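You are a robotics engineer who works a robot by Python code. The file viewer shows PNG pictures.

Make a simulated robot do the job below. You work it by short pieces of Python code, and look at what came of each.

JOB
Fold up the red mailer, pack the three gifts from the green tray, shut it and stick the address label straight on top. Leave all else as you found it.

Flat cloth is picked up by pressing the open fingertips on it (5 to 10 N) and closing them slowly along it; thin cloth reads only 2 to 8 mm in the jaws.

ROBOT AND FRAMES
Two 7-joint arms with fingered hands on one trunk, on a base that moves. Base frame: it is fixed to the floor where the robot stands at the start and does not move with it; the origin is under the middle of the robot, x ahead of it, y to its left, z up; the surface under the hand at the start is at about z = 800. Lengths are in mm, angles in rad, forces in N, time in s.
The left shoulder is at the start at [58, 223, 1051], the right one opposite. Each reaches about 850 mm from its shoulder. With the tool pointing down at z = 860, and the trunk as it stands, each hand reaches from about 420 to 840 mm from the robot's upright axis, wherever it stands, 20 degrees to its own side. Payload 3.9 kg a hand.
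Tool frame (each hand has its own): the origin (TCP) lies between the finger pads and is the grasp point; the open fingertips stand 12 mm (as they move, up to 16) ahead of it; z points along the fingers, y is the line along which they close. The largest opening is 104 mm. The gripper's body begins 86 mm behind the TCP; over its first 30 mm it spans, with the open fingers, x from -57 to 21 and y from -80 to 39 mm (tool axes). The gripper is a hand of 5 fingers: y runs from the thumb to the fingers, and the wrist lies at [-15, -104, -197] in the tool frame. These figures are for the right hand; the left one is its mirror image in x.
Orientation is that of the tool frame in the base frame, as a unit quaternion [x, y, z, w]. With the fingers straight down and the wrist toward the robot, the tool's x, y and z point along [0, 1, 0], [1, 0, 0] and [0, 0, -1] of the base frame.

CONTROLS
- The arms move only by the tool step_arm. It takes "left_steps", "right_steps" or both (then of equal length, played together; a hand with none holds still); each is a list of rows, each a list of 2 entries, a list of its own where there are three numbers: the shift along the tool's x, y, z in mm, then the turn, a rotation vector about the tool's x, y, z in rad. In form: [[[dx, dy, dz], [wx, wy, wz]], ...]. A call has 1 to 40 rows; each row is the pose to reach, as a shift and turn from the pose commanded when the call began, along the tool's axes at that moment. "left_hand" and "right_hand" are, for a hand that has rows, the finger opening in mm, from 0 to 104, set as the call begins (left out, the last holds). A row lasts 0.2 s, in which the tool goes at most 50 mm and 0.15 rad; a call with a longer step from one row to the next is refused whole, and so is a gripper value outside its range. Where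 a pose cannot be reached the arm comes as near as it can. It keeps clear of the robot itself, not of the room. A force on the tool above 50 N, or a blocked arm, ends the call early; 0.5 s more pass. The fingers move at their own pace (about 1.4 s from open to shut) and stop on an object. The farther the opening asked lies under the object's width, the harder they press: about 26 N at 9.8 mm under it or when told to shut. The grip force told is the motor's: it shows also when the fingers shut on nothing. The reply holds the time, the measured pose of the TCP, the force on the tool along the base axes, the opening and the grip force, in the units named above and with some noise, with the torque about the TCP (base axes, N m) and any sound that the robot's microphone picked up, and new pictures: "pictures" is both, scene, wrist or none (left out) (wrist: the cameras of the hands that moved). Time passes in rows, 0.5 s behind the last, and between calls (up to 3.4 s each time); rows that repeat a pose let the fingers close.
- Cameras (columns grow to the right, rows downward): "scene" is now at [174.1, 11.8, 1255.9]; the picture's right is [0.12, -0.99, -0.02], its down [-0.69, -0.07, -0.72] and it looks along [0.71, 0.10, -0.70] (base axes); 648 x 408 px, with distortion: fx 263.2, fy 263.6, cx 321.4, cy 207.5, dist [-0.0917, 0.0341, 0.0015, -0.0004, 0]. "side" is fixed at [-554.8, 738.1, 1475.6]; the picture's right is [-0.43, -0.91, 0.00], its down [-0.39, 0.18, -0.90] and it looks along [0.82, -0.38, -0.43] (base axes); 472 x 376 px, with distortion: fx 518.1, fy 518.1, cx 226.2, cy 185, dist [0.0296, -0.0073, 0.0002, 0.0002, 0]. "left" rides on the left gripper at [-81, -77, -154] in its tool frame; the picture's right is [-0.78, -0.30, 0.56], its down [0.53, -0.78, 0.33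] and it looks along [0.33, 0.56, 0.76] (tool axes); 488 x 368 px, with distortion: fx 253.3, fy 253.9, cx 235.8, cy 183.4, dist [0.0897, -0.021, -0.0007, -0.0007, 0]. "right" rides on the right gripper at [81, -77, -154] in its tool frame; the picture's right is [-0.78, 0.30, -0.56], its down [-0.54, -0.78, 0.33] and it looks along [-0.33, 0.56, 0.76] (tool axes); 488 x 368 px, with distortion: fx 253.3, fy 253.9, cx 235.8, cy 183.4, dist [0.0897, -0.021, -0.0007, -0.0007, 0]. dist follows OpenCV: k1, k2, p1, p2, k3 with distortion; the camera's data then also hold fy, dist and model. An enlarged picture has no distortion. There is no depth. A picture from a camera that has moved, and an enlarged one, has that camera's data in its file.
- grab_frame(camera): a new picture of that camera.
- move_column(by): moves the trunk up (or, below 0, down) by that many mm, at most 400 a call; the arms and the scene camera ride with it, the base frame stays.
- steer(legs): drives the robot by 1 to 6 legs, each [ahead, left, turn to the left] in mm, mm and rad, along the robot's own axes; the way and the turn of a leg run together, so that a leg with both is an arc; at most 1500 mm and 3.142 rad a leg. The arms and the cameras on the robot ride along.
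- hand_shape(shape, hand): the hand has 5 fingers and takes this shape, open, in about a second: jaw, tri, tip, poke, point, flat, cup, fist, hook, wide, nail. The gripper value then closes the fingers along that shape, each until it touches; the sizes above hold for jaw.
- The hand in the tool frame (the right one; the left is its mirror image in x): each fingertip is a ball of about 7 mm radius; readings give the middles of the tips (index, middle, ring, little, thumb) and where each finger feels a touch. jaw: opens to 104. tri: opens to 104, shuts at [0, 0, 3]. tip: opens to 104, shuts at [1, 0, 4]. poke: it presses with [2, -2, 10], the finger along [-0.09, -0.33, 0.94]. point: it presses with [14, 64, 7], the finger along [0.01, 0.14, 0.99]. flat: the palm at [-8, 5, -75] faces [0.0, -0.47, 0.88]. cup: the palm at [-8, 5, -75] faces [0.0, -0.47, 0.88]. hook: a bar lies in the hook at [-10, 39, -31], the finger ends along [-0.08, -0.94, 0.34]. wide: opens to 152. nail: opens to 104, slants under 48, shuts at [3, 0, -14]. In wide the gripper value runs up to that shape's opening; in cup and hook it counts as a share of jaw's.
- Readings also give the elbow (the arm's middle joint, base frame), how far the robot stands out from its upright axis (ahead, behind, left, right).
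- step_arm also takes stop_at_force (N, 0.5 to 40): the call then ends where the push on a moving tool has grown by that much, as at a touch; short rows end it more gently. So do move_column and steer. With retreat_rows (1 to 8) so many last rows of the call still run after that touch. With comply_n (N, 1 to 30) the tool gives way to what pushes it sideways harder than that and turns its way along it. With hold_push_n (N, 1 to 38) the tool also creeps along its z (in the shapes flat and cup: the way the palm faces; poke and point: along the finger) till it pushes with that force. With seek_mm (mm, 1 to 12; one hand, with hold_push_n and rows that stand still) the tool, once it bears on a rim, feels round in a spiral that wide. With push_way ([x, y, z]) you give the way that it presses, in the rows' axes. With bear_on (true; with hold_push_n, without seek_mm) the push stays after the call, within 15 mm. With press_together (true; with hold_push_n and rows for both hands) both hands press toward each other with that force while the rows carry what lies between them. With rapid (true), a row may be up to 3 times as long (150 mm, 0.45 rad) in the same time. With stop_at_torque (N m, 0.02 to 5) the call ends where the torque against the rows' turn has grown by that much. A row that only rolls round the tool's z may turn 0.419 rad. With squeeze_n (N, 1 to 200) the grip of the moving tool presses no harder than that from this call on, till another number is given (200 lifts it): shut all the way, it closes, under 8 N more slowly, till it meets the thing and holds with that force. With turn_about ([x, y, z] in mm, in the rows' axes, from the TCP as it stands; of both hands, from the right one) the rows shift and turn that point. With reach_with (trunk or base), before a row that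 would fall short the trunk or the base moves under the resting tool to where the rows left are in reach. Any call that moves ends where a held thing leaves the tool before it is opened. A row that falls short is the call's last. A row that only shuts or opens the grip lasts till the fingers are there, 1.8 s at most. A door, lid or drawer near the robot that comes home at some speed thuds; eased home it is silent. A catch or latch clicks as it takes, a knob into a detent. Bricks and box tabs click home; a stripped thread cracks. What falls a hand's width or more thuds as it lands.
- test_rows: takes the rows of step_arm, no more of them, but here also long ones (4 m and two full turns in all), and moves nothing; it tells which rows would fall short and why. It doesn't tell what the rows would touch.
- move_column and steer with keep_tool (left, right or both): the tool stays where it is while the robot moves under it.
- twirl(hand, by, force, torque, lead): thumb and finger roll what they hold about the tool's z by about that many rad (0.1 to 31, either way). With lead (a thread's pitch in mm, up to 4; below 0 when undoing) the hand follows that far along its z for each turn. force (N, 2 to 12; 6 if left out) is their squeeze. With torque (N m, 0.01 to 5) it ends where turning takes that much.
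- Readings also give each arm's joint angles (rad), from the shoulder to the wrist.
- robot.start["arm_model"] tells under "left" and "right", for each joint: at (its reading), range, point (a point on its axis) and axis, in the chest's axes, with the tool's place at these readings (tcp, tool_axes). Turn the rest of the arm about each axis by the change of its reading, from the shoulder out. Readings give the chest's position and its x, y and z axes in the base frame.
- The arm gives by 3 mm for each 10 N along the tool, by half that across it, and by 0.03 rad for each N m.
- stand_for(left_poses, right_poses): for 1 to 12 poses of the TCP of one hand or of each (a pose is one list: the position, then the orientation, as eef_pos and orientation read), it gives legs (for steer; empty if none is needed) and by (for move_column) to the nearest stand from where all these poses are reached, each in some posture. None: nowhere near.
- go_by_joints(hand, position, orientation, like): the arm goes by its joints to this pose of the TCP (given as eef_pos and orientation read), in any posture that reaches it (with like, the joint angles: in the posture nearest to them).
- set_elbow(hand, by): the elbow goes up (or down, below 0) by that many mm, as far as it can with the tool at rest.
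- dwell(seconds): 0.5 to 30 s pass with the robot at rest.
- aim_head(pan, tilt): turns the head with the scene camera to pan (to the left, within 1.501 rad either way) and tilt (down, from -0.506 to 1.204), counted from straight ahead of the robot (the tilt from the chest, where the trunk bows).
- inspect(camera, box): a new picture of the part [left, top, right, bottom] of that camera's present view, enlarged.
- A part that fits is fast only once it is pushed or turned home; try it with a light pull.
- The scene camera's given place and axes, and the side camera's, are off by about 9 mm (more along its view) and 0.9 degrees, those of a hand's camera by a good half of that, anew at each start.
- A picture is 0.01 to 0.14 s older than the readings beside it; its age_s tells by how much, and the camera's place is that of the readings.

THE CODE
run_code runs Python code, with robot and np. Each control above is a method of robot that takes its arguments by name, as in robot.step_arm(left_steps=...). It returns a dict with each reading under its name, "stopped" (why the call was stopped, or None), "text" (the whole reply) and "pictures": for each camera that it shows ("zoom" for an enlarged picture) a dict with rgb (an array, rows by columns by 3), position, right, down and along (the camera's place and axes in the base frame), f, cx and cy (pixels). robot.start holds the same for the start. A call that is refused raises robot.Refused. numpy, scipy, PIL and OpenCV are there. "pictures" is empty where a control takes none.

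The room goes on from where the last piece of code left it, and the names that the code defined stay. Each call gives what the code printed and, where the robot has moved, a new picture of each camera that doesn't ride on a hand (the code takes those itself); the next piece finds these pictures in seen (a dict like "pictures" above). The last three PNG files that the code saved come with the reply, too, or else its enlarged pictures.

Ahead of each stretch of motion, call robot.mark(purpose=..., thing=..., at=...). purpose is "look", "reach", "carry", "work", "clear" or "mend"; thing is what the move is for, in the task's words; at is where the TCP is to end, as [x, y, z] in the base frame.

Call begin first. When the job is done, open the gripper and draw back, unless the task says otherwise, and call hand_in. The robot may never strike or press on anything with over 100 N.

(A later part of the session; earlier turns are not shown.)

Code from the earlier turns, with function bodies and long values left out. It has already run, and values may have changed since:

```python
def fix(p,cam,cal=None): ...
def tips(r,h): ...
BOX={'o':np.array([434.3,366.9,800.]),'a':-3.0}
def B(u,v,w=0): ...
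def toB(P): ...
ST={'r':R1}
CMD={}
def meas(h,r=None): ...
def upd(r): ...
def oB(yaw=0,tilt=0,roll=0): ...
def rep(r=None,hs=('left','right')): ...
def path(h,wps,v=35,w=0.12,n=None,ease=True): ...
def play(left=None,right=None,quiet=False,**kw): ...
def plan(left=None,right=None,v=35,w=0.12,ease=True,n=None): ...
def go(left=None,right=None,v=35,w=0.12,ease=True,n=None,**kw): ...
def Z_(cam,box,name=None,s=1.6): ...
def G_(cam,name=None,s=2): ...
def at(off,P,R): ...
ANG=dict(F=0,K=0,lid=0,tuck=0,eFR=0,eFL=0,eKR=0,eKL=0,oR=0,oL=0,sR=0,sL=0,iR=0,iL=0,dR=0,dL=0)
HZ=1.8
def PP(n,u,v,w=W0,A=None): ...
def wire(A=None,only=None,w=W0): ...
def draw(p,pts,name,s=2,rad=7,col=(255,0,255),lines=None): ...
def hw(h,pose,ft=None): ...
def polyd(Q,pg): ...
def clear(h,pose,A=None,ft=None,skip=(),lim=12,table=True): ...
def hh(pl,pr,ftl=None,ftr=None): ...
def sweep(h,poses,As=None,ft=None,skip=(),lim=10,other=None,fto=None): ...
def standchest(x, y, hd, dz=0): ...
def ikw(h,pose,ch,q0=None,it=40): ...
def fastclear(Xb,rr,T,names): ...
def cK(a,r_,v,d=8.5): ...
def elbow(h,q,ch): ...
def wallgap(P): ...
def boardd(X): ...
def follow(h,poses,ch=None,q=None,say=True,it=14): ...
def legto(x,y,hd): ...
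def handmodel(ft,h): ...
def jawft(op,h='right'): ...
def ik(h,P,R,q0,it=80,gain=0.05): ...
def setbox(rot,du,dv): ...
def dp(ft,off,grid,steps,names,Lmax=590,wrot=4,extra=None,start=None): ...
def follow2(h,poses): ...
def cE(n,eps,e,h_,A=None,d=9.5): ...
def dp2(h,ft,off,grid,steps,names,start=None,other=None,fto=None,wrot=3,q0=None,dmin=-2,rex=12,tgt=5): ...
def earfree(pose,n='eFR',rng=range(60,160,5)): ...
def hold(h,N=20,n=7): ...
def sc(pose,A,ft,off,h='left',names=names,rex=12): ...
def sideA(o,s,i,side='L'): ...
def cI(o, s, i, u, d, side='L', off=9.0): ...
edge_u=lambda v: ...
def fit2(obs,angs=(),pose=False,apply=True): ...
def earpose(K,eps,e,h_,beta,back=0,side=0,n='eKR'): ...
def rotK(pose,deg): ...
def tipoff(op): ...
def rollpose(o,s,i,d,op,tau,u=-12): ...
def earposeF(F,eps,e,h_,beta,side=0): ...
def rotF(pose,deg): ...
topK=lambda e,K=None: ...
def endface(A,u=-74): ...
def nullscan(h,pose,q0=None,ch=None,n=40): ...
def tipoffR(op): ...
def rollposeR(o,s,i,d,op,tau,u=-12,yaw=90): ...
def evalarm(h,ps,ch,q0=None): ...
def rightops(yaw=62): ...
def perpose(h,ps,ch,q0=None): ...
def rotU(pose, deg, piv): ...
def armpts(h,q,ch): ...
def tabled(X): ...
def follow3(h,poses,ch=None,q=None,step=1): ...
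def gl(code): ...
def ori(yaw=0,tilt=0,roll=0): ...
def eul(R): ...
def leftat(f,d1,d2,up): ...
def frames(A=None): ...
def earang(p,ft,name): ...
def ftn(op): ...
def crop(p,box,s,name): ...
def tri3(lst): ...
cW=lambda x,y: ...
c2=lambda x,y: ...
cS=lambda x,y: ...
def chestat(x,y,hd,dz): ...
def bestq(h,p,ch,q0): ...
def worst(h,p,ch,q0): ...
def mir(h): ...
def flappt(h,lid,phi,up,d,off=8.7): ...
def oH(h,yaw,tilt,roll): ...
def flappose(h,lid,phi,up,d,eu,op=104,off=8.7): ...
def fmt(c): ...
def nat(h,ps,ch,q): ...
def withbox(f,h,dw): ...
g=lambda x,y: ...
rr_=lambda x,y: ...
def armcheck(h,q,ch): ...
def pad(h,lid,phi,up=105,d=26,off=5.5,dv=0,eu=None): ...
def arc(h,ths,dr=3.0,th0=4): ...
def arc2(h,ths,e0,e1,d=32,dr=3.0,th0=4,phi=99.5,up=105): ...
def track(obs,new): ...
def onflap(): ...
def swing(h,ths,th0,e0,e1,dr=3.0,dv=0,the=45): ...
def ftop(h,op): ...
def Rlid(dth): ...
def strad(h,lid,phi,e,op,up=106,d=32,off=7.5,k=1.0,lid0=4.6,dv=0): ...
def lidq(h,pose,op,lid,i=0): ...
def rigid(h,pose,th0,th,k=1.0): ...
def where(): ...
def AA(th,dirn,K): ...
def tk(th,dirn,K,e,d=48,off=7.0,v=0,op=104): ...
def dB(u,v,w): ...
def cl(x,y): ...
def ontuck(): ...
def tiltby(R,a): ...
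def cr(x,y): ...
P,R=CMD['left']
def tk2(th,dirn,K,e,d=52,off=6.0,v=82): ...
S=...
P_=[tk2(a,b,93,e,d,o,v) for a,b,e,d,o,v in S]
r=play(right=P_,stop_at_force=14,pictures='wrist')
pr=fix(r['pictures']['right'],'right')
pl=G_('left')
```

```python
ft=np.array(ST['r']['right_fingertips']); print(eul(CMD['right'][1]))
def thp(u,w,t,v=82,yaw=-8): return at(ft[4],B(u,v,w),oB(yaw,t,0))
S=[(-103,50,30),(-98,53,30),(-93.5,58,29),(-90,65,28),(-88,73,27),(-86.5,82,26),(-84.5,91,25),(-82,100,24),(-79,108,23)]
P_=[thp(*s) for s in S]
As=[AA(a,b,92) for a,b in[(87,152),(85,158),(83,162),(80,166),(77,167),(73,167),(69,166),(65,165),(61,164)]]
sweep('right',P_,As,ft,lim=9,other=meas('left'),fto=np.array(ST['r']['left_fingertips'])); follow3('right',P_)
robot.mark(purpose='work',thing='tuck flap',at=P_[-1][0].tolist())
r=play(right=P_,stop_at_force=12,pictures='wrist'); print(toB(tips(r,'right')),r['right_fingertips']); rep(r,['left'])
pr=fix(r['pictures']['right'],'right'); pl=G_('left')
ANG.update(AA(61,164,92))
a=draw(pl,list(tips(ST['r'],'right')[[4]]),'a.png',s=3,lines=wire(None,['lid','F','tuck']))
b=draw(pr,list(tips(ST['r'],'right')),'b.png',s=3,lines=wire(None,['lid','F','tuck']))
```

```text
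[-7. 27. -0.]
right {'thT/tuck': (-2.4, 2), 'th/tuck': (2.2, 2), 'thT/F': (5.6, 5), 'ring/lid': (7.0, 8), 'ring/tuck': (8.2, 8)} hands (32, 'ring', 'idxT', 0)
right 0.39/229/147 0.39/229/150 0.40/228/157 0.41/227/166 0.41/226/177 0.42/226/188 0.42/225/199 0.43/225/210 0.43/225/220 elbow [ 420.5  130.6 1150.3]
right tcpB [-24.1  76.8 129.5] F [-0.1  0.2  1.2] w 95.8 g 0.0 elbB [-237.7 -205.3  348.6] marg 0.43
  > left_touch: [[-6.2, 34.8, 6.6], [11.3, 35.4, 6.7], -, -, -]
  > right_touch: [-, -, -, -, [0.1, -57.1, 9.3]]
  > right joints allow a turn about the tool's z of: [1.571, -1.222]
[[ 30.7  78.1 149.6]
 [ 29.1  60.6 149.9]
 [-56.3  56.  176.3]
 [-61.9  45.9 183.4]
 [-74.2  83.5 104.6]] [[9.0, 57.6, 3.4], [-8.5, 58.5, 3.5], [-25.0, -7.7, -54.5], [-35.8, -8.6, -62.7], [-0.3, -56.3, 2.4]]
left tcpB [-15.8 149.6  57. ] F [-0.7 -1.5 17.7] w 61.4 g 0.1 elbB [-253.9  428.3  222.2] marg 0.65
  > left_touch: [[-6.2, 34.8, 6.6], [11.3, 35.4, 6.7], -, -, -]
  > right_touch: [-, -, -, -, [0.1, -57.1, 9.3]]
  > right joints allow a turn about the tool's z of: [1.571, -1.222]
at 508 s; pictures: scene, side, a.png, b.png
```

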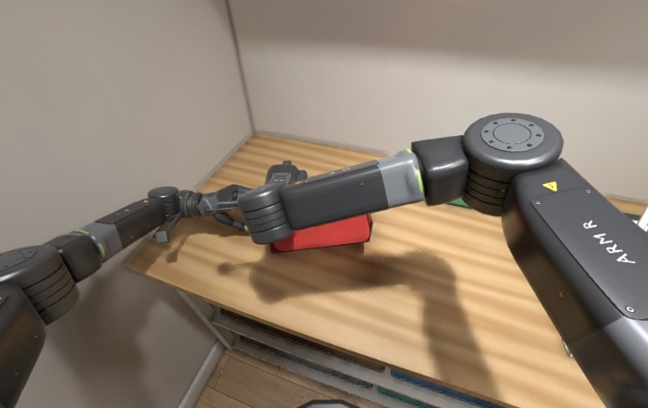

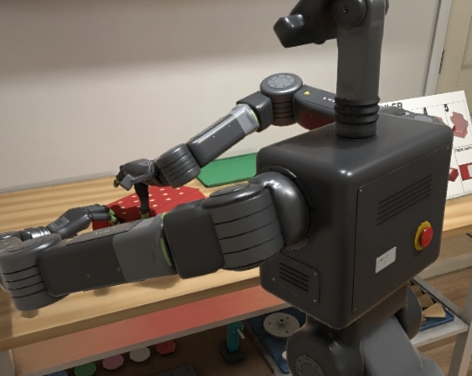

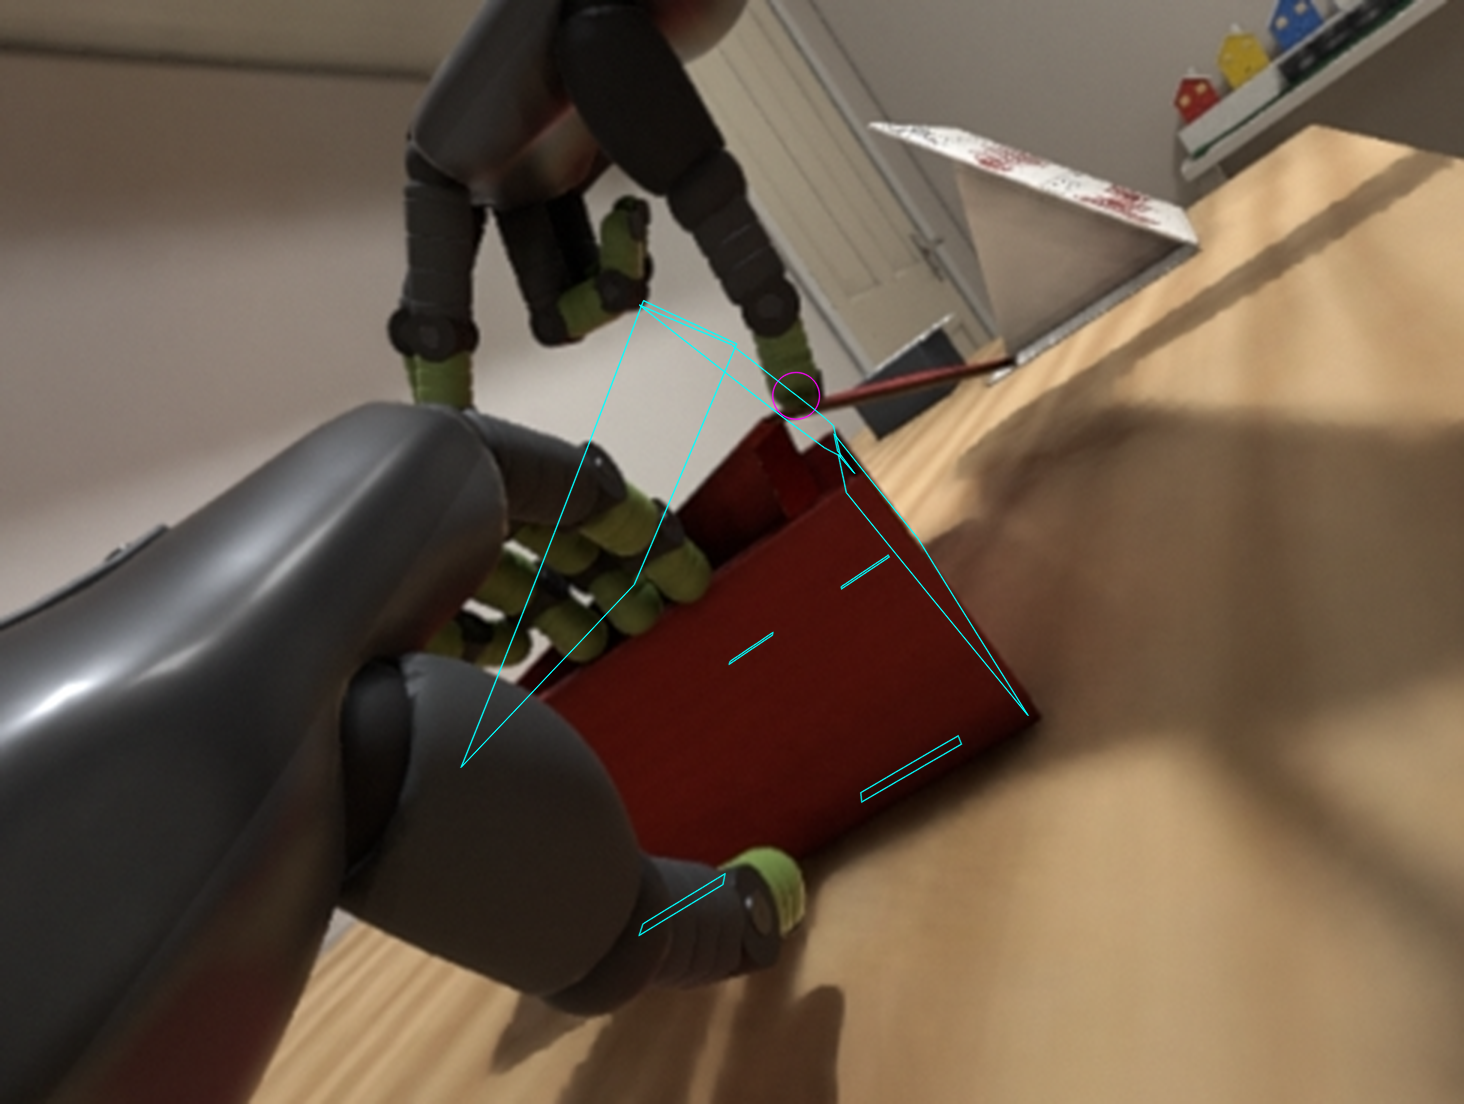

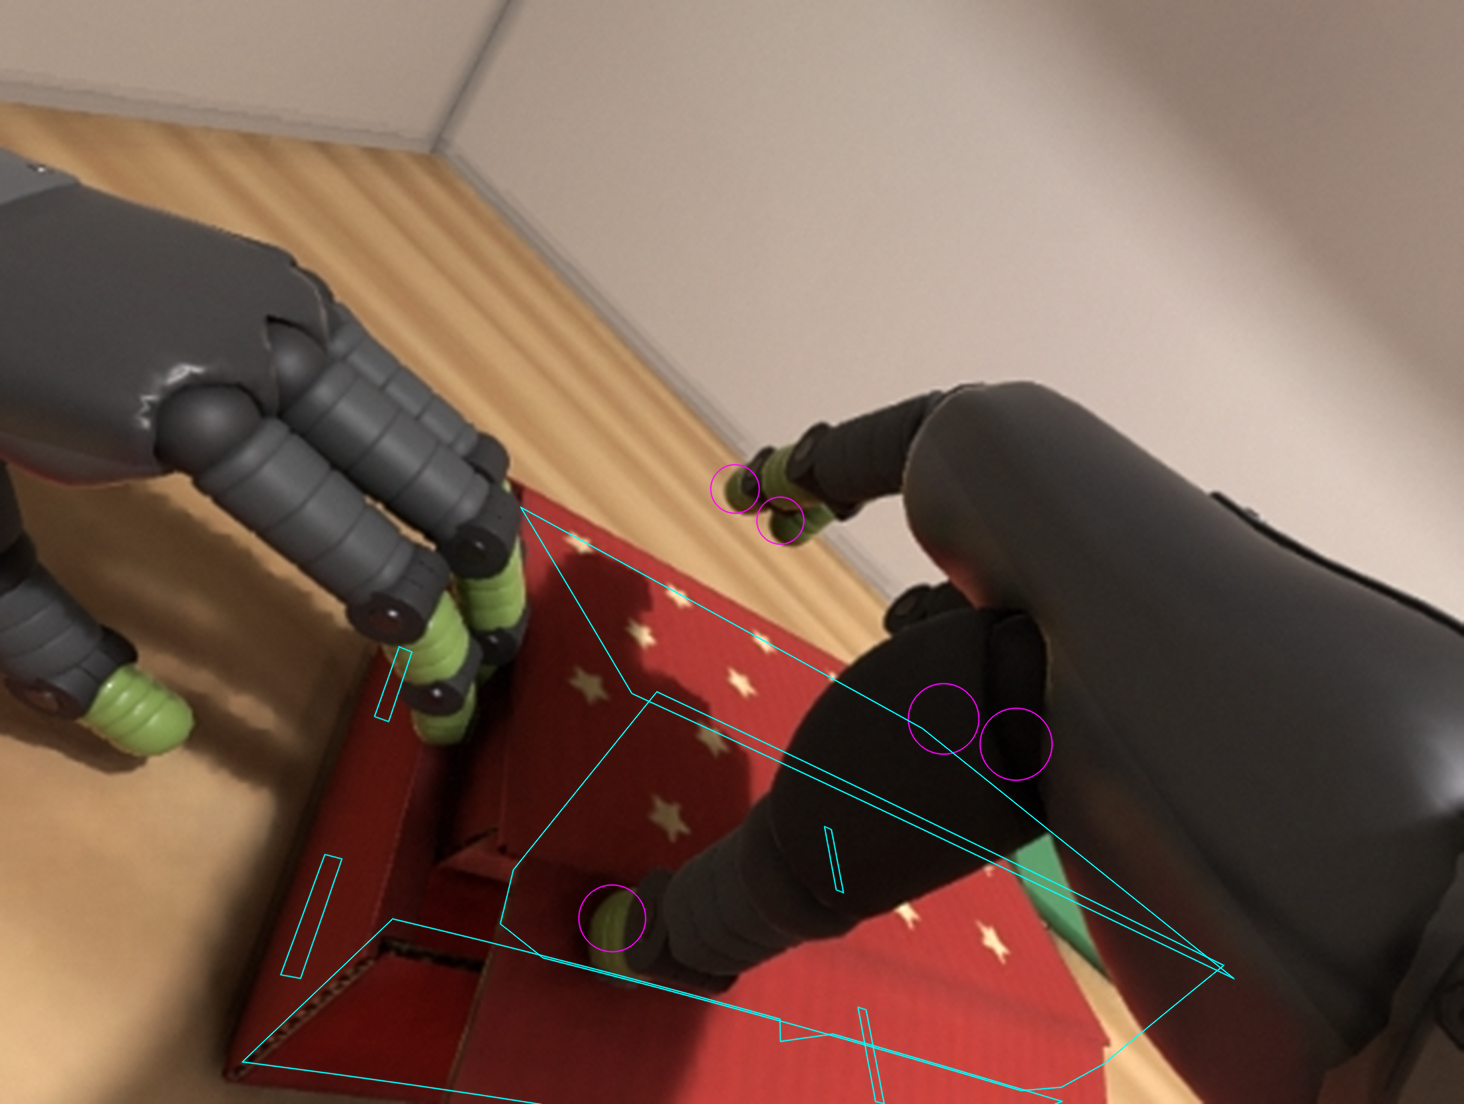

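```python
FJ=np.array(jawft(104,'right'),float)
def edgepose(th,dirn,K,e,v=72,s=9,r_=7.0):
    # tuck edge meets the thumb s mm above the middle of its tip
    R=oB(*e); E=PP('tuck',370,v,HZ-1.0,AA(th,dirn,K)); a=R[:,2]; n=np.cross(dB(0,1,0),a); n/=np.linalg.norm(n)
    if n@dB(1,0,0)<0: n=-n
    return at(FJ[4],E-r_*n+s*a,R)
def inplane(e): z=toB(BOX['o']+oB(*e)[:,2]); return np.degrees(np.arctan2(z[0],-z[2]))
G=[(53,85,90),(56,100,89),(58,118,88),(58,135,87),(57,150,86),(56,166,86)]
for E_ in [[(25,5,20),(22,6,18),(17,8,15),(10,11,12),(3,14,10),(-3,16,8)],[(15,0,15),(13,2,14),(10,5,12),(5,9,10),(0,13,8),(-5,16,6)],[(0,-3,0),(0,0,0),(0,4,0),(-2,8,0),(-4,12,0),(-5,16,0)]]:
    P_=[edgepose(*g,e) for g,e in zip(G,E_)]; print('==',[round(inplane(e)) for e in E_])
    sweep('right',P_,[AA(*g) for g in G],FJ,lim=9,other=meas('left'),fto=np.array(ST['r']['left_fingertips'])); follow3('right',path('right',[P_[0]],n=3)+P_[1:])
print([toB(p+R@FJ[4]).round(0).tolist() for p,R in P_]); print([toB(p+R@FJ[0]).round(0).tolist() for p,R in P_])
```

```text
== [-4, -1, 3, 9, 14, 17]
right {'ringT/lid': (-7.0, 3), 'idxT/lid': (-7.0, 3), 'midT/lid': (-7.0, 2), 'idxT/dL': (-4.7, 2), 'mid/lid': (-3.4, 3), 'ring/lid': (-2.8, 3), 'idx/lid': (-2.3, 3), 'th/tuck': (-0.5, 0), 'idx/dL': (0.8, 2), 'thT/tuck': (1.7, 0), 'thT/F': (2.1, 5), 'litT/lid': (3.0, 3), 'midT/dL': (5.0, 1), 'th/F': (5.1, 5), 'lit/lid': (6.1, 3), 'palm/lid': (7.9, 5), 'palm/tuck': (8.9, 5)} hands (13, 'mid', 'idxT', 2)
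right 0.58/187/252 0.68/158/276 0.74/143/289 0.73/141/268 0.71/143/243 0.67/152/225 0.62/164/213 0.56/181/206 elbow [ 433.7   93.1 1127.1]
== [-4, -1, 3, 8, 13, 17]
right {'ringT/lid': (-7.0, 2), 'idxT/lid': (-7.0, 2), 'midT/lid': (-6.4, 2), 'mid/lid': (-6.1, 3), 'ring/lid': (-5.6, 3), 'idx/lid': (-4.7, 3), 'th/tuck': (-0.4, 0), 'litT/lid': (0.1, 3), 'thT/tuck': (1.8, 0), 'idxT/dL': (2.1, 1), 'thT/F': (2.1, 5), 'lit/lid': (3.4, 3), 'idx/dL': (4.6, 2), 'th/F': (5.1, 5)} hands (18, 'ring', 'idxT', 2)
right 0.55/196/254 0.63/173/281 0.68/158/289 0.68/154/276 0.67/155/250 0.63/161/230 0.59/173/216 0.53/189/207 elbow [ 431.9  101.7 1128.3]
== [-3, 0, 4, 8, 12, 16]
right {'ringT/lid': (-7.0, 2), 'idx/lid': (-6.6, 3), 'mid/lid': (-6.6, 3), 'midT/lid': (-6.5, 4), 'idxT/lid': (-6.3, 4), 'ring/lid': (-4.7, 3), 'th/tuck': (-0.4, 0), 'thT/tuck': (2.0, 0), 'thT/F': (2.0, 5), 'litT/lid': (2.6, 3), 'th/F': (5.1, 5), 'lit/lid': (6.0, 3)} hands (33, 'ring', 'idxT', 2)
right 0.48/217/255 0.51/211/287 0.52/210/295 0.53/203/287 0.53/199/258 0.51/201/236 0.49/205/221 0.48/210/209 elbow [ 427.4  120.1 1136.8]
[[-119.0, 72.0, 165.0], [-121.0, 72.0, 140.0], [-115.0, 72.0, 115.0], [-102.0, 72.0, 98.0], [-84.0, 72.0, 89.0], [-64.0, 72.0, 83.0]]
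[[-1.0, 79.0, 158.0], [-3.0, 79.0, 139.0], [2.0, 79.0, 122.0], [15.0, 75.0, 113.0], [32.0, 71.0, 112.0], [50.0, 69.0, 114.0]]
at 508 s; pictures: none, as the robot has not moved
```

```python
robot.mark(purpose='mend',thing='tuck flap',at=B(-80,72,170).tolist())
r=upd(robot.hand_shape(shape='jaw',hand='right'))
def thj(u,w,t,v=72,yaw=0,roll=0): return at(FJ[4],B(u,v,w),oB(yaw,t,roll))
Wp=[thj(-72,140,18,80,-6),thj(-78,190,10,77,-3),thj(-105,205,5,74,0),thj(-133,190,1),thj(-137,168,0)]
pn=plan(right=Wp,v=24,w=0.1); print(len(pn['right'])); follow3('right',pn['right'],step=2)
sweep('right',pn['right'][5:],[AA(52,84,88)]*30,FJ,lim=9)
r=play(**pn,pictures='wrist'); print(toB(tips(r,'right')),r['right_fingertips']); rep(r,['left'])
pr=fix(r['pictures']['right'],'right'); pl=G_('left')
ANG.update(AA(53,85,88))
a=draw(pl,list(tips(ST['r'],'right')[[4]]),'a.png',s=3,lines=wire(None,['lid','F','tuck']))
b=draw(pr,list(tips(ST['r'],'right')),'b.png',s=3,lines=wire(None,['lid','F','tuck']))
```

```text
8
right 0.46/223/243 0.49/223/299 0.53/219/302 0.54/209/299 elbow [ 428.8   98.3 1180.8]
right {'idxT/lid': (1.8, 2), 'midT/lid': (2.2, 2), 'ringT/lid': (4.6, 2), 'idx/lid': (7.4, 2), 'mid/lid': (7.8, 2)} hands 
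right tcpB [-79.5  72.2 167.1] F [-0.4 -0.1  0.3] w 100.0 g 0.0 elbB [-247.6 -242.8  376.9] marg 0.54
  > left_touch: [[-6.2, 36.3, 7.6], [11.1, 35.9, 6.7], -, -, -]
  > right joints allow a turn about the tool's z of: [1.571, -2.618]
[[ -21.5   78.   165. ]
 [ -20.7   60.9  163.3]
 [ -18.8   44.6  168.2]
 [ -22.6   28.1  186.7]
 [-138.8   73.8  165.4]] [[6.0, 57.9, 2.6], [-11.1, 58.8, 4.3], [-27.4, 60.7, -0.5], [-44.0, 57.1, -19.1], [1.5, -59.3, 1.2]]
left tcpB [-16.7 151.5  56.1] F [-0.   0.4 17.8] w 61.5 g 0.1 elbB [-251.5  429.9  221.1] marg 0.66
  > left_touch: [[-6.2, 36.3, 7.6], [11.1, 35.9, 6.7], -, -, -]
  > right joints allow a turn about the tool's z of: [1.571, -2.618]
at 511 s; pictures: scene, side, a.png, b.png
```

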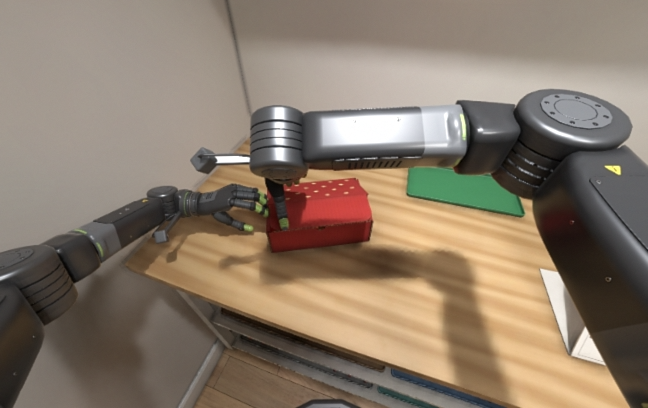

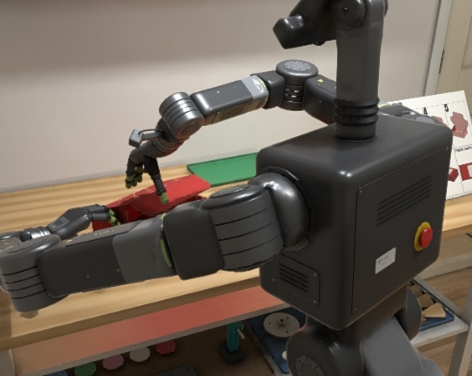

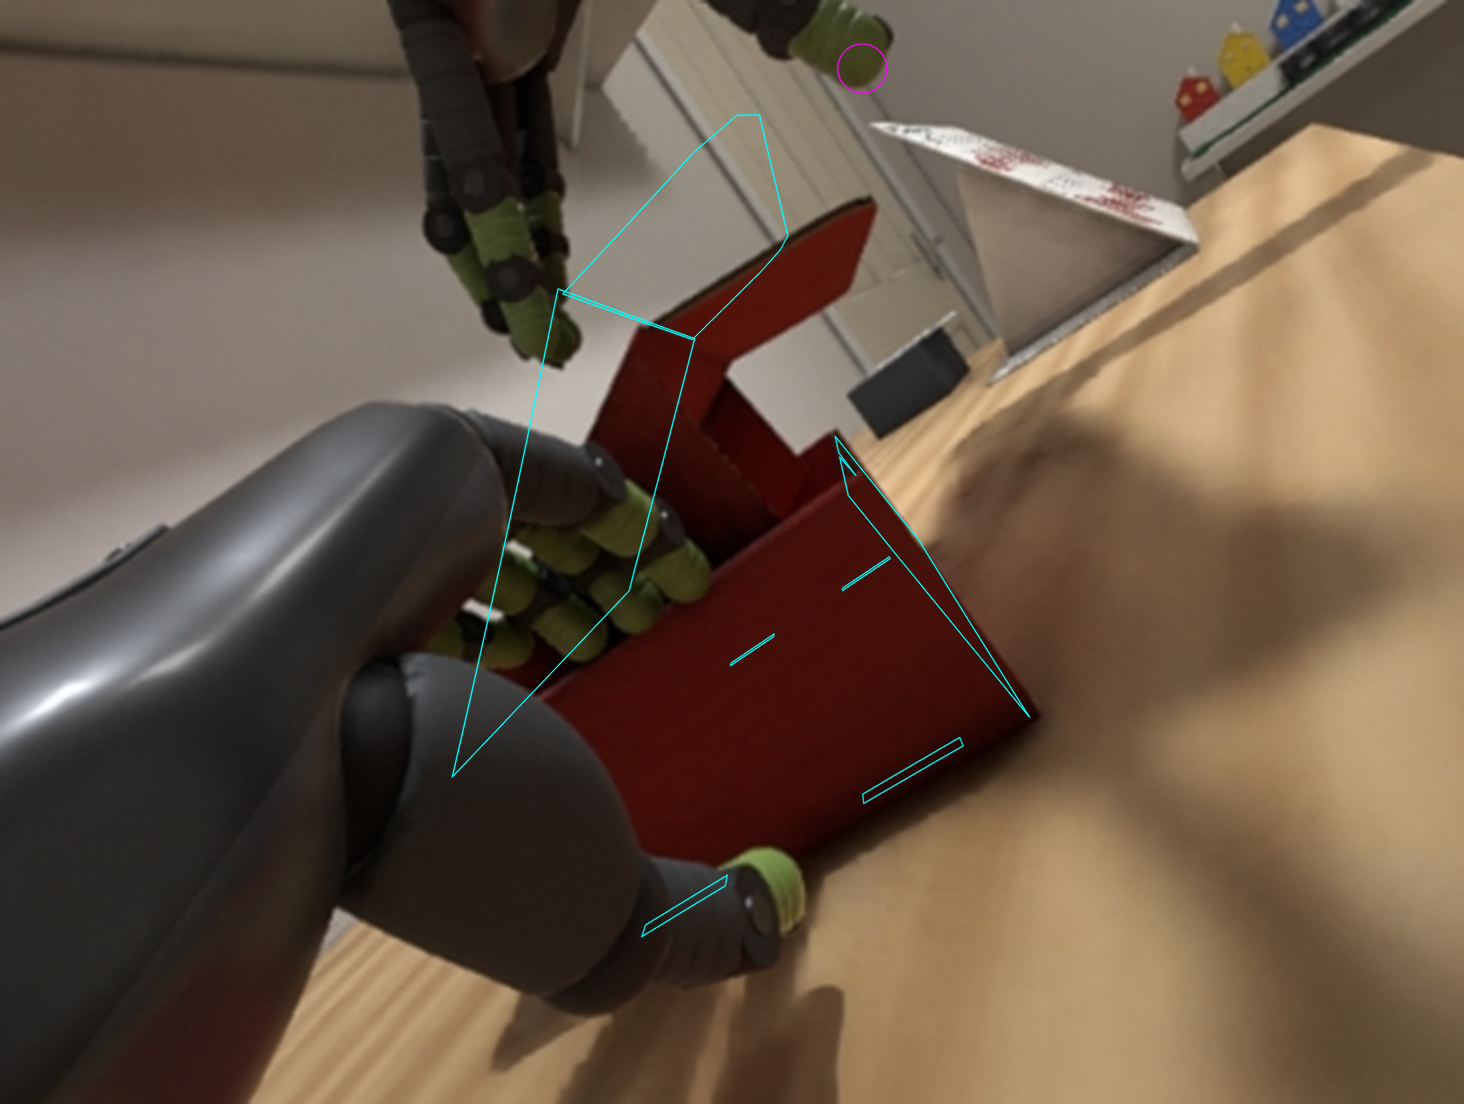

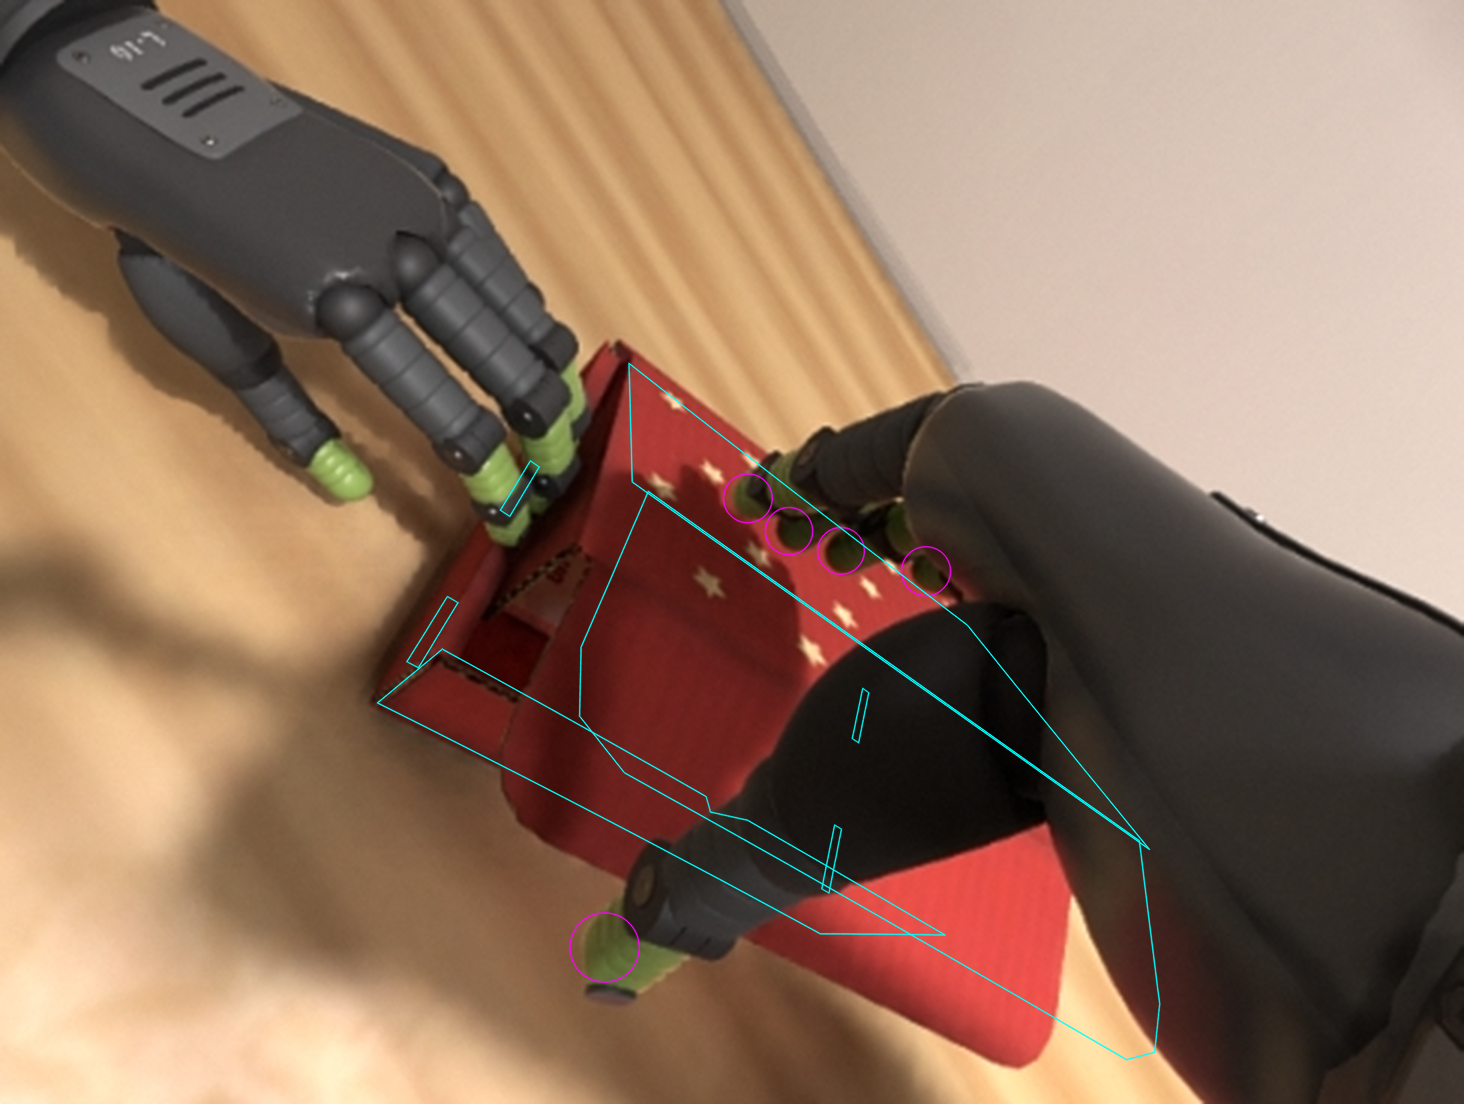

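```python
pz=Z_('scene',[230,140,410,300],'c.png',2.2)
ANG.update(AA(63,97,88))
obs=[(pl,(640,326),3,'lid',(301,110.7,1.8)),(pl,(727,366),3,'lid',(301,-110.7,3.3)),(pl,(872,200),3,'tuck',(369,92,1.8)),(pl,(846,286),3,'tuck',(369,-92,3.3)),(pl,(1042,716),3,'base',(-79,122.5,0)),(pl,(837,430),3,'F',(-151.7,-118,1.8)),
(pr,(584,547),3,'lid',(301,110.7,0.3)),(pr,(630,360),3,'lid',(151.5,110.7,0.3)),(pr,(441,660),3,'F',(-151.7,118,1.8)),(pr,(370,700),3,'base',(-79,122.5,0)),(pr,(1030,1066),3,'tuck',(368,-95,1.8)),(pr,(512,812),3,'tuck',(366,97,1.8)),(pr,(610,342),3,'oL',(78,198,0.3))]
fit2(obs,('lid','K','tuck','F'),True); ontuck()
a=draw(pl,list(tips(ST['r'],'right')[[4]]),'a.png',s=3,lines=wire(None,['lid','F','tuck']))
b=draw(pr,list(tips(ST['r'],'right')),'b.png',s=3,lines=wire(None,['lid','F','tuck']))
draw(pz,[],'c.png',s=2.2,lines=wire(None,['lid','tuck','F','K','oL','oR']));
```

```text
box [569.8 413.8 800. ] 23.57 {'lid': 64.5, 'K': 88.7, 'tuck': 34.8, 'F': 88.4} res [0.6 3.3 0.7 2.6 1.  1.9 0.8 2.5 1.9 2.  2.4 1.2 1.8]
thumb on tuck d,v,off [82.5 77.5 32.9] [-141.4   77.5  165.4]
hinge [78.2 -0.  76.8] crease [-55.2  -0.  144.3] tip [-123.5    0.   134.7] Ftop [-78.7   0.   77. ]
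at 511 s; pictures: a.png, b.png, c.png
```

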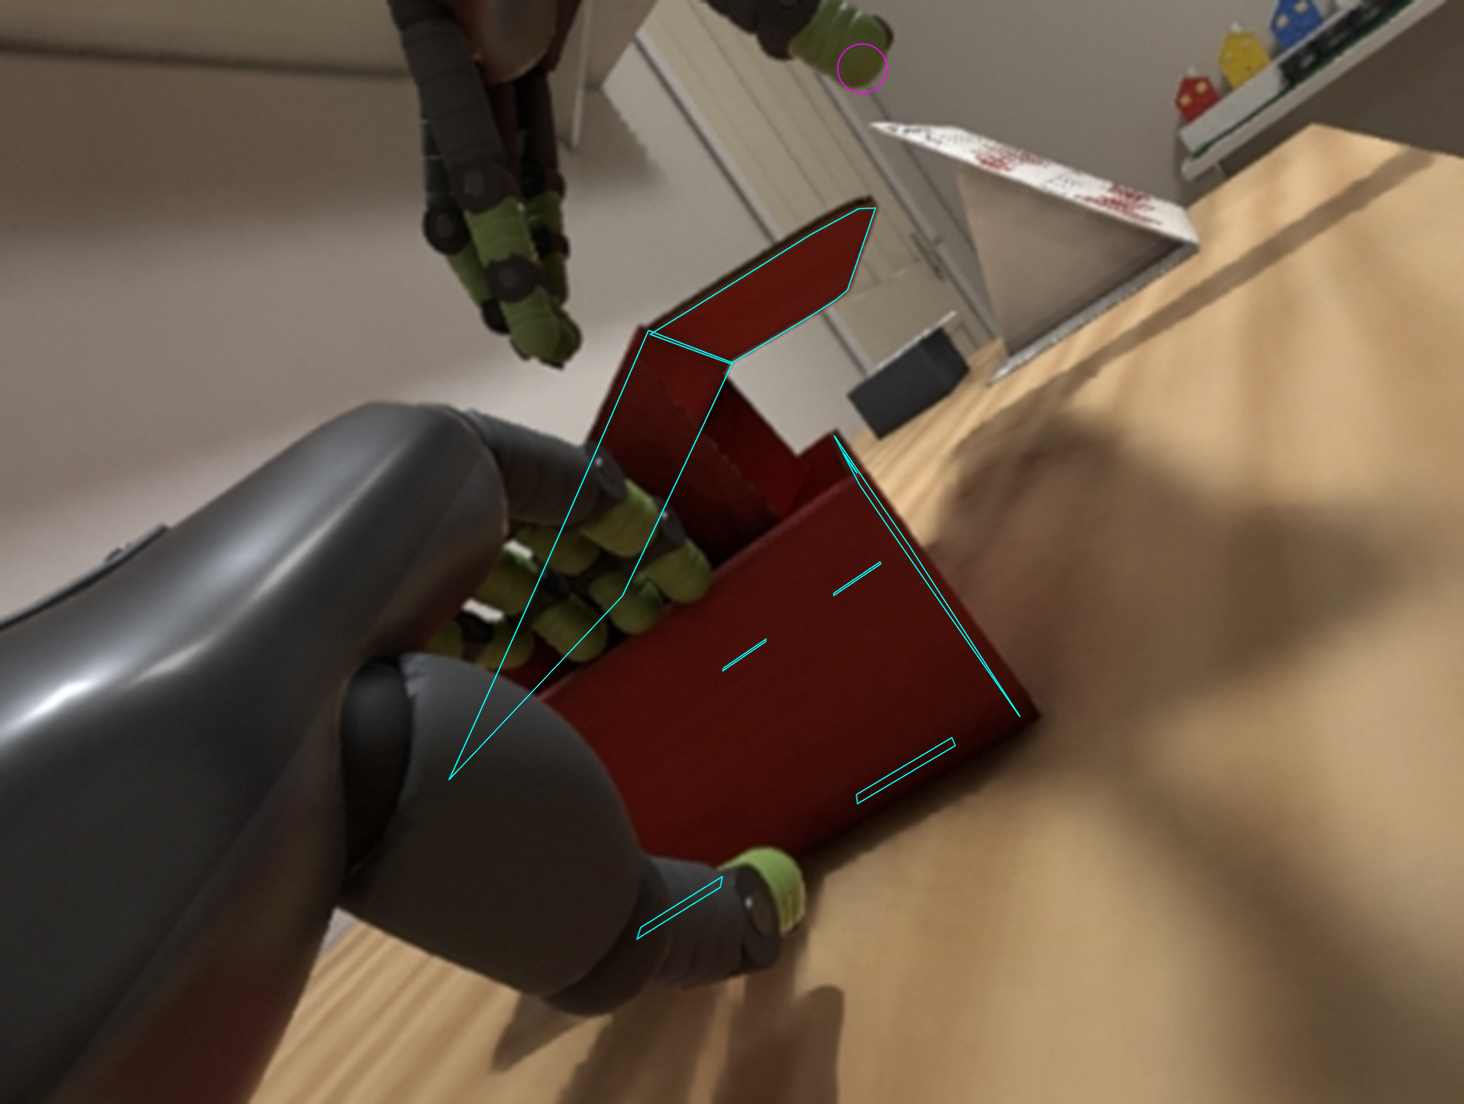

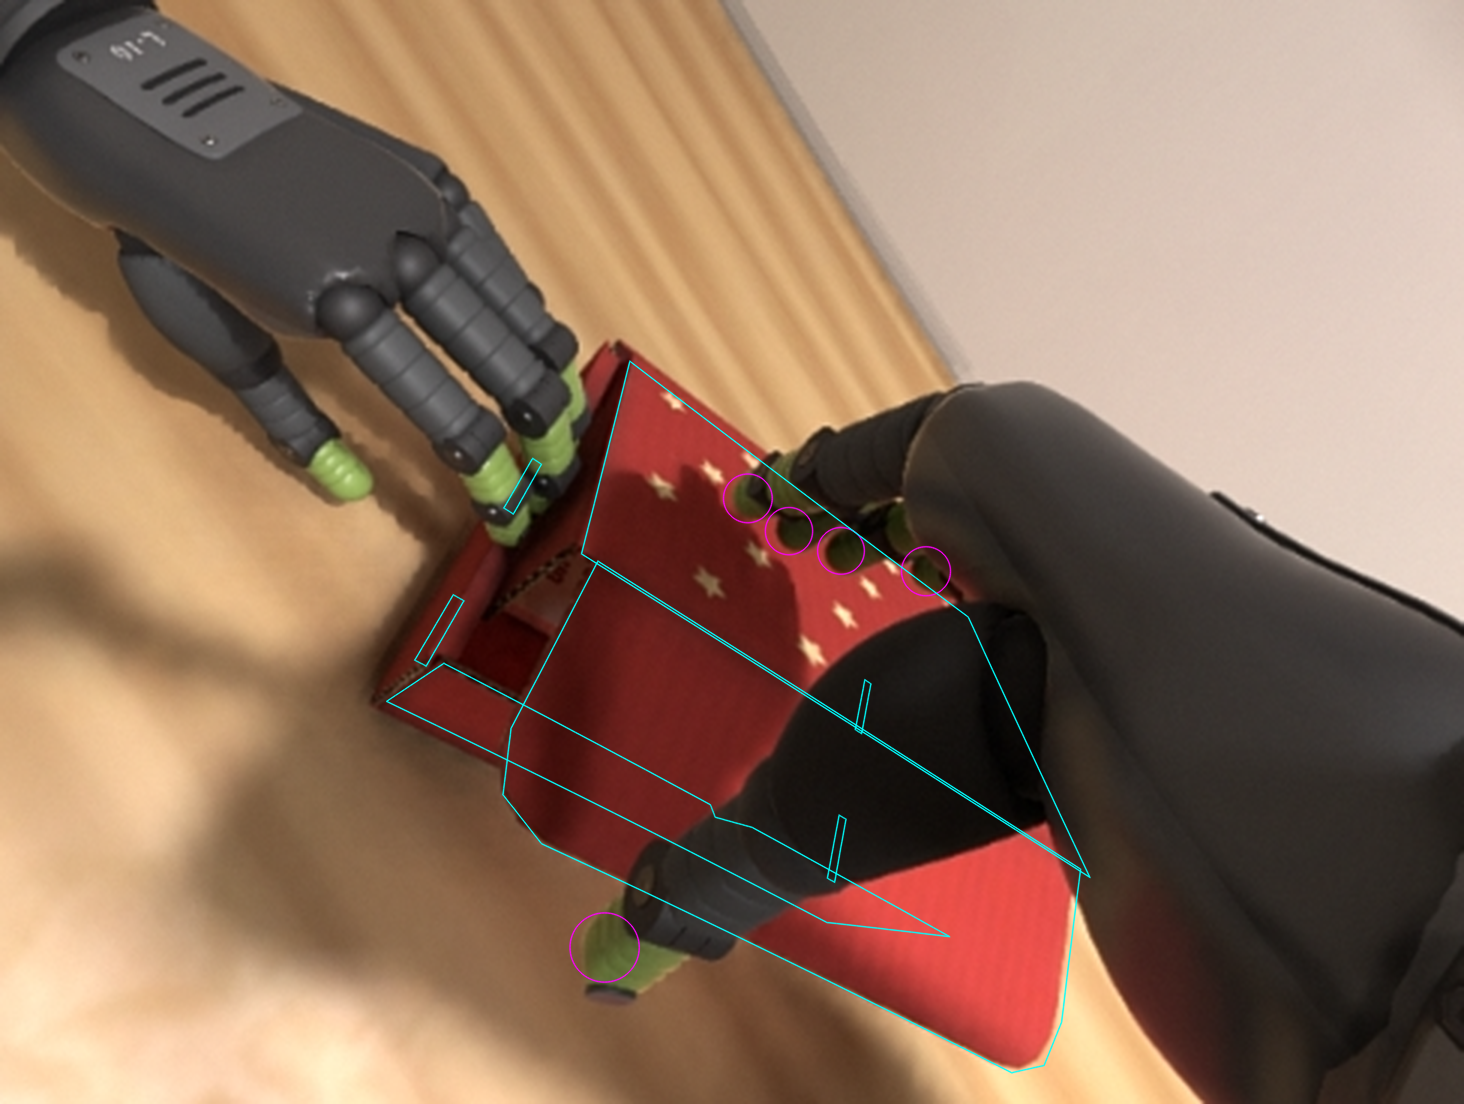

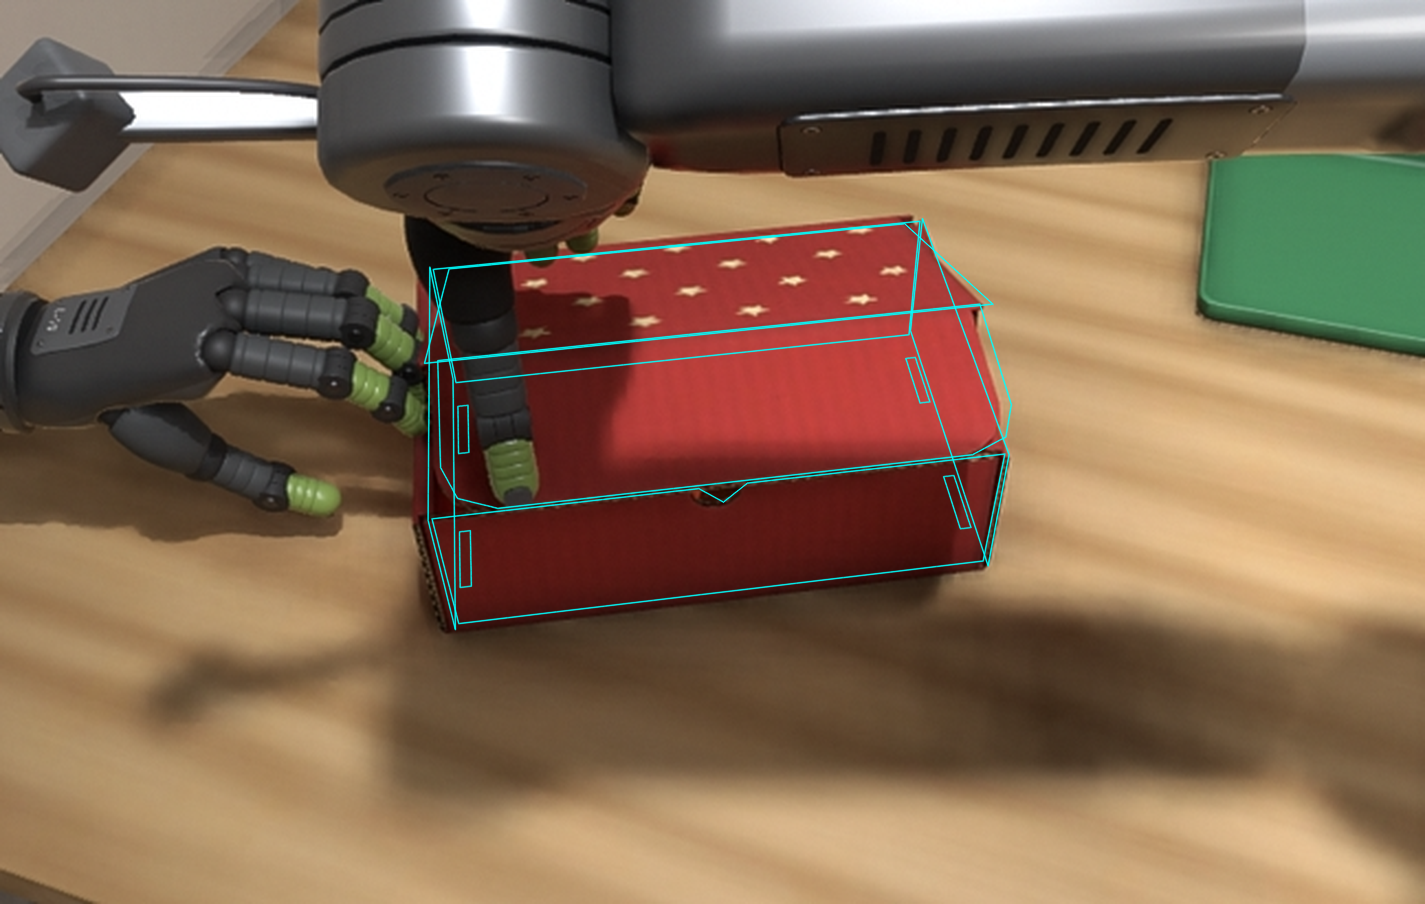

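```python
def edgepose(th,dirn,K,t,v=72,s=8,r_=8.0,yaw=-3):
    R=oB(yaw,t,0); E=PP('tuck',370,v,HZ,AA(th,dirn,K)); a=R@np.array([0,-np.sin(0.26),np.cos(0.26)]); n=np.cross(dB(0,1,0),a); n/=np.linalg.norm(n)
    if n@dB(1,0,0)<0: n=-n
    return at(FJ[4],E-r_*n+s*a,R)
G=[(63.2,98,88.7,12,14),(63.2,98,88.7,13,8),(63,106,88.3,14,7),(63,115,87.5,16,6),(62,124,87,18,5),(61,132,86.5,20,4.5),(59.5,139,86,21,4),(57.5,146,86,22,4),(55.5,152,86,22,4),(53.5,157,86,22,4)]
P_=[edgepose(a,b,K,t,r_=rr) for a,b,K,t,rr in G]
pre=path('right',[thj(-142,140,8,73,-2),P_[0]],v=16,w=0.08)
sweep('right',pre+P_[1:],[AA(*G[0][:3])]*len(pre)+[AA(*g[:3]) for g in G[1:]],FJ,lim=9,other=meas('left'),fto=np.array(ST['r']['left_fingertips'])); follow3('right',pre+P_[1:],step=2)
print([toB(p+R@FJ[4]).round(0).tolist() for p,R in pre+P_[1:]]); print([toB(PP('tuck',370,72,HZ,AA(*g[:3]))).round(0)[[0,2]].tolist() for g in G])
```

```text
right {'th/tuck': (-2.3, 12), 'thT/tuck': (1.0, 9), 'idxT/lid': (5.1, 7), 'midT/lid': (5.2, 7), 'ringT/lid': (6.8, 7), 'thT/F': (7.4, 11)} hands (46, 'ring', 'idxT', 8)
right 0.55/201/294 0.55/197/272 0.54/197/258 0.53/196/234 0.52/197/214 0.51/199/207 0.50/202/209 elbow [ 429.   110.8 1142.4]
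[[-141.0, 74.0, 158.0], [-142.0, 73.0, 147.0], [-141.0, 73.0, 135.0], [-138.0, 72.0, 127.0], [-132.0, 72.0, 127.0], [-128.0, 72.0, 118.0], [-122.0, 72.0, 107.0], [-113.0, 72.0, 100.0], [-105.0, 72.0, 95.0], [-95.0, 72.0, 92.0], [-86.0, 72.0, 91.0], [-77.0, 72.0, 92.0], [-68.0, 72.0, 94.0]]
[[-124.0, 135.0], [-124.0, 135.0], [-121.0, 126.0], [-116.0, 115.0], [-109.0, 108.0], [-101.0, 103.0], [-92.0, 100.0], [-83.0, 100.0], [-74.0, 100.0], [-65.0, 102.0]]
at 511 s; pictures: none, as the robot has not moved
```

```python
robot.mark(purpose='work',thing='tuck flap',at=P_[-1][0].tolist())
r=play(right=pre+P_[1:],stop_at_force=13,pictures='wrist'); print(toB(tips(r,'right')),r['right_fingertips']); rep(r,['left'])
pr=fix(r['pictures']['right'],'right'); pl=G_('left')
ANG.update(AA(54,156,86))
a=draw(pl,list(tips(ST['r'],'right')[[4]]),'a.png',s=3,lines=wire(None,['lid','F','tuck']))
b=draw(pr,list(tips(ST['r'],'right')),'b.png',s=3,lines=wire(None,['lid','F','tuck']))
```

```text
right tcpB [-14.3  69.2 114.7] F [-3.2 -0.9  1.7] w 99.2 g 0.1 elbB [-250.7 -220.5  346.4] marg 0.50
  > left_touch: [[-5.4, 35.8, 8.1], [10.4, 36.3, 7.5], -, -, -]
  > right_touch: [-, -, -, -, [0.4, -49.9, -8.8]]
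  > right joints allow a turn about the tool's z of: [1.745, -1.222]
[[ 40.5  72.6 134.4]
 [ 41.1  55.4 133.2]
 [ 40.2  39.2 138.4]
 [ 29.   23.2 154.3]
 [-68.2  72.1  90.4]] [[6.0, 57.9, 2.6], [-11.1, 58.8, 4.3], [-27.4, 60.7, -0.5], [-44.0, 57.1, -19.1], [0.3, -59.2, 1.8]]
left tcpB [-17.7 153.   55.6] F [ 1.   1.5 17.6] w 61.3 g 0.0 elbB [-253.2  430.8  224.2] marg 0.65
  > left_touch: [[-5.4, 35.8, 8.1], [10.4, 36.3, 7.5], -, -, -]
  > right_touch: [-, -, -, -, [0.4, -49.9, -8.8]]
  > right joints allow a turn about the tool's z of: [1.745, -1.222]
at 516 s; pictures: scene, side, a.png, b.png
```

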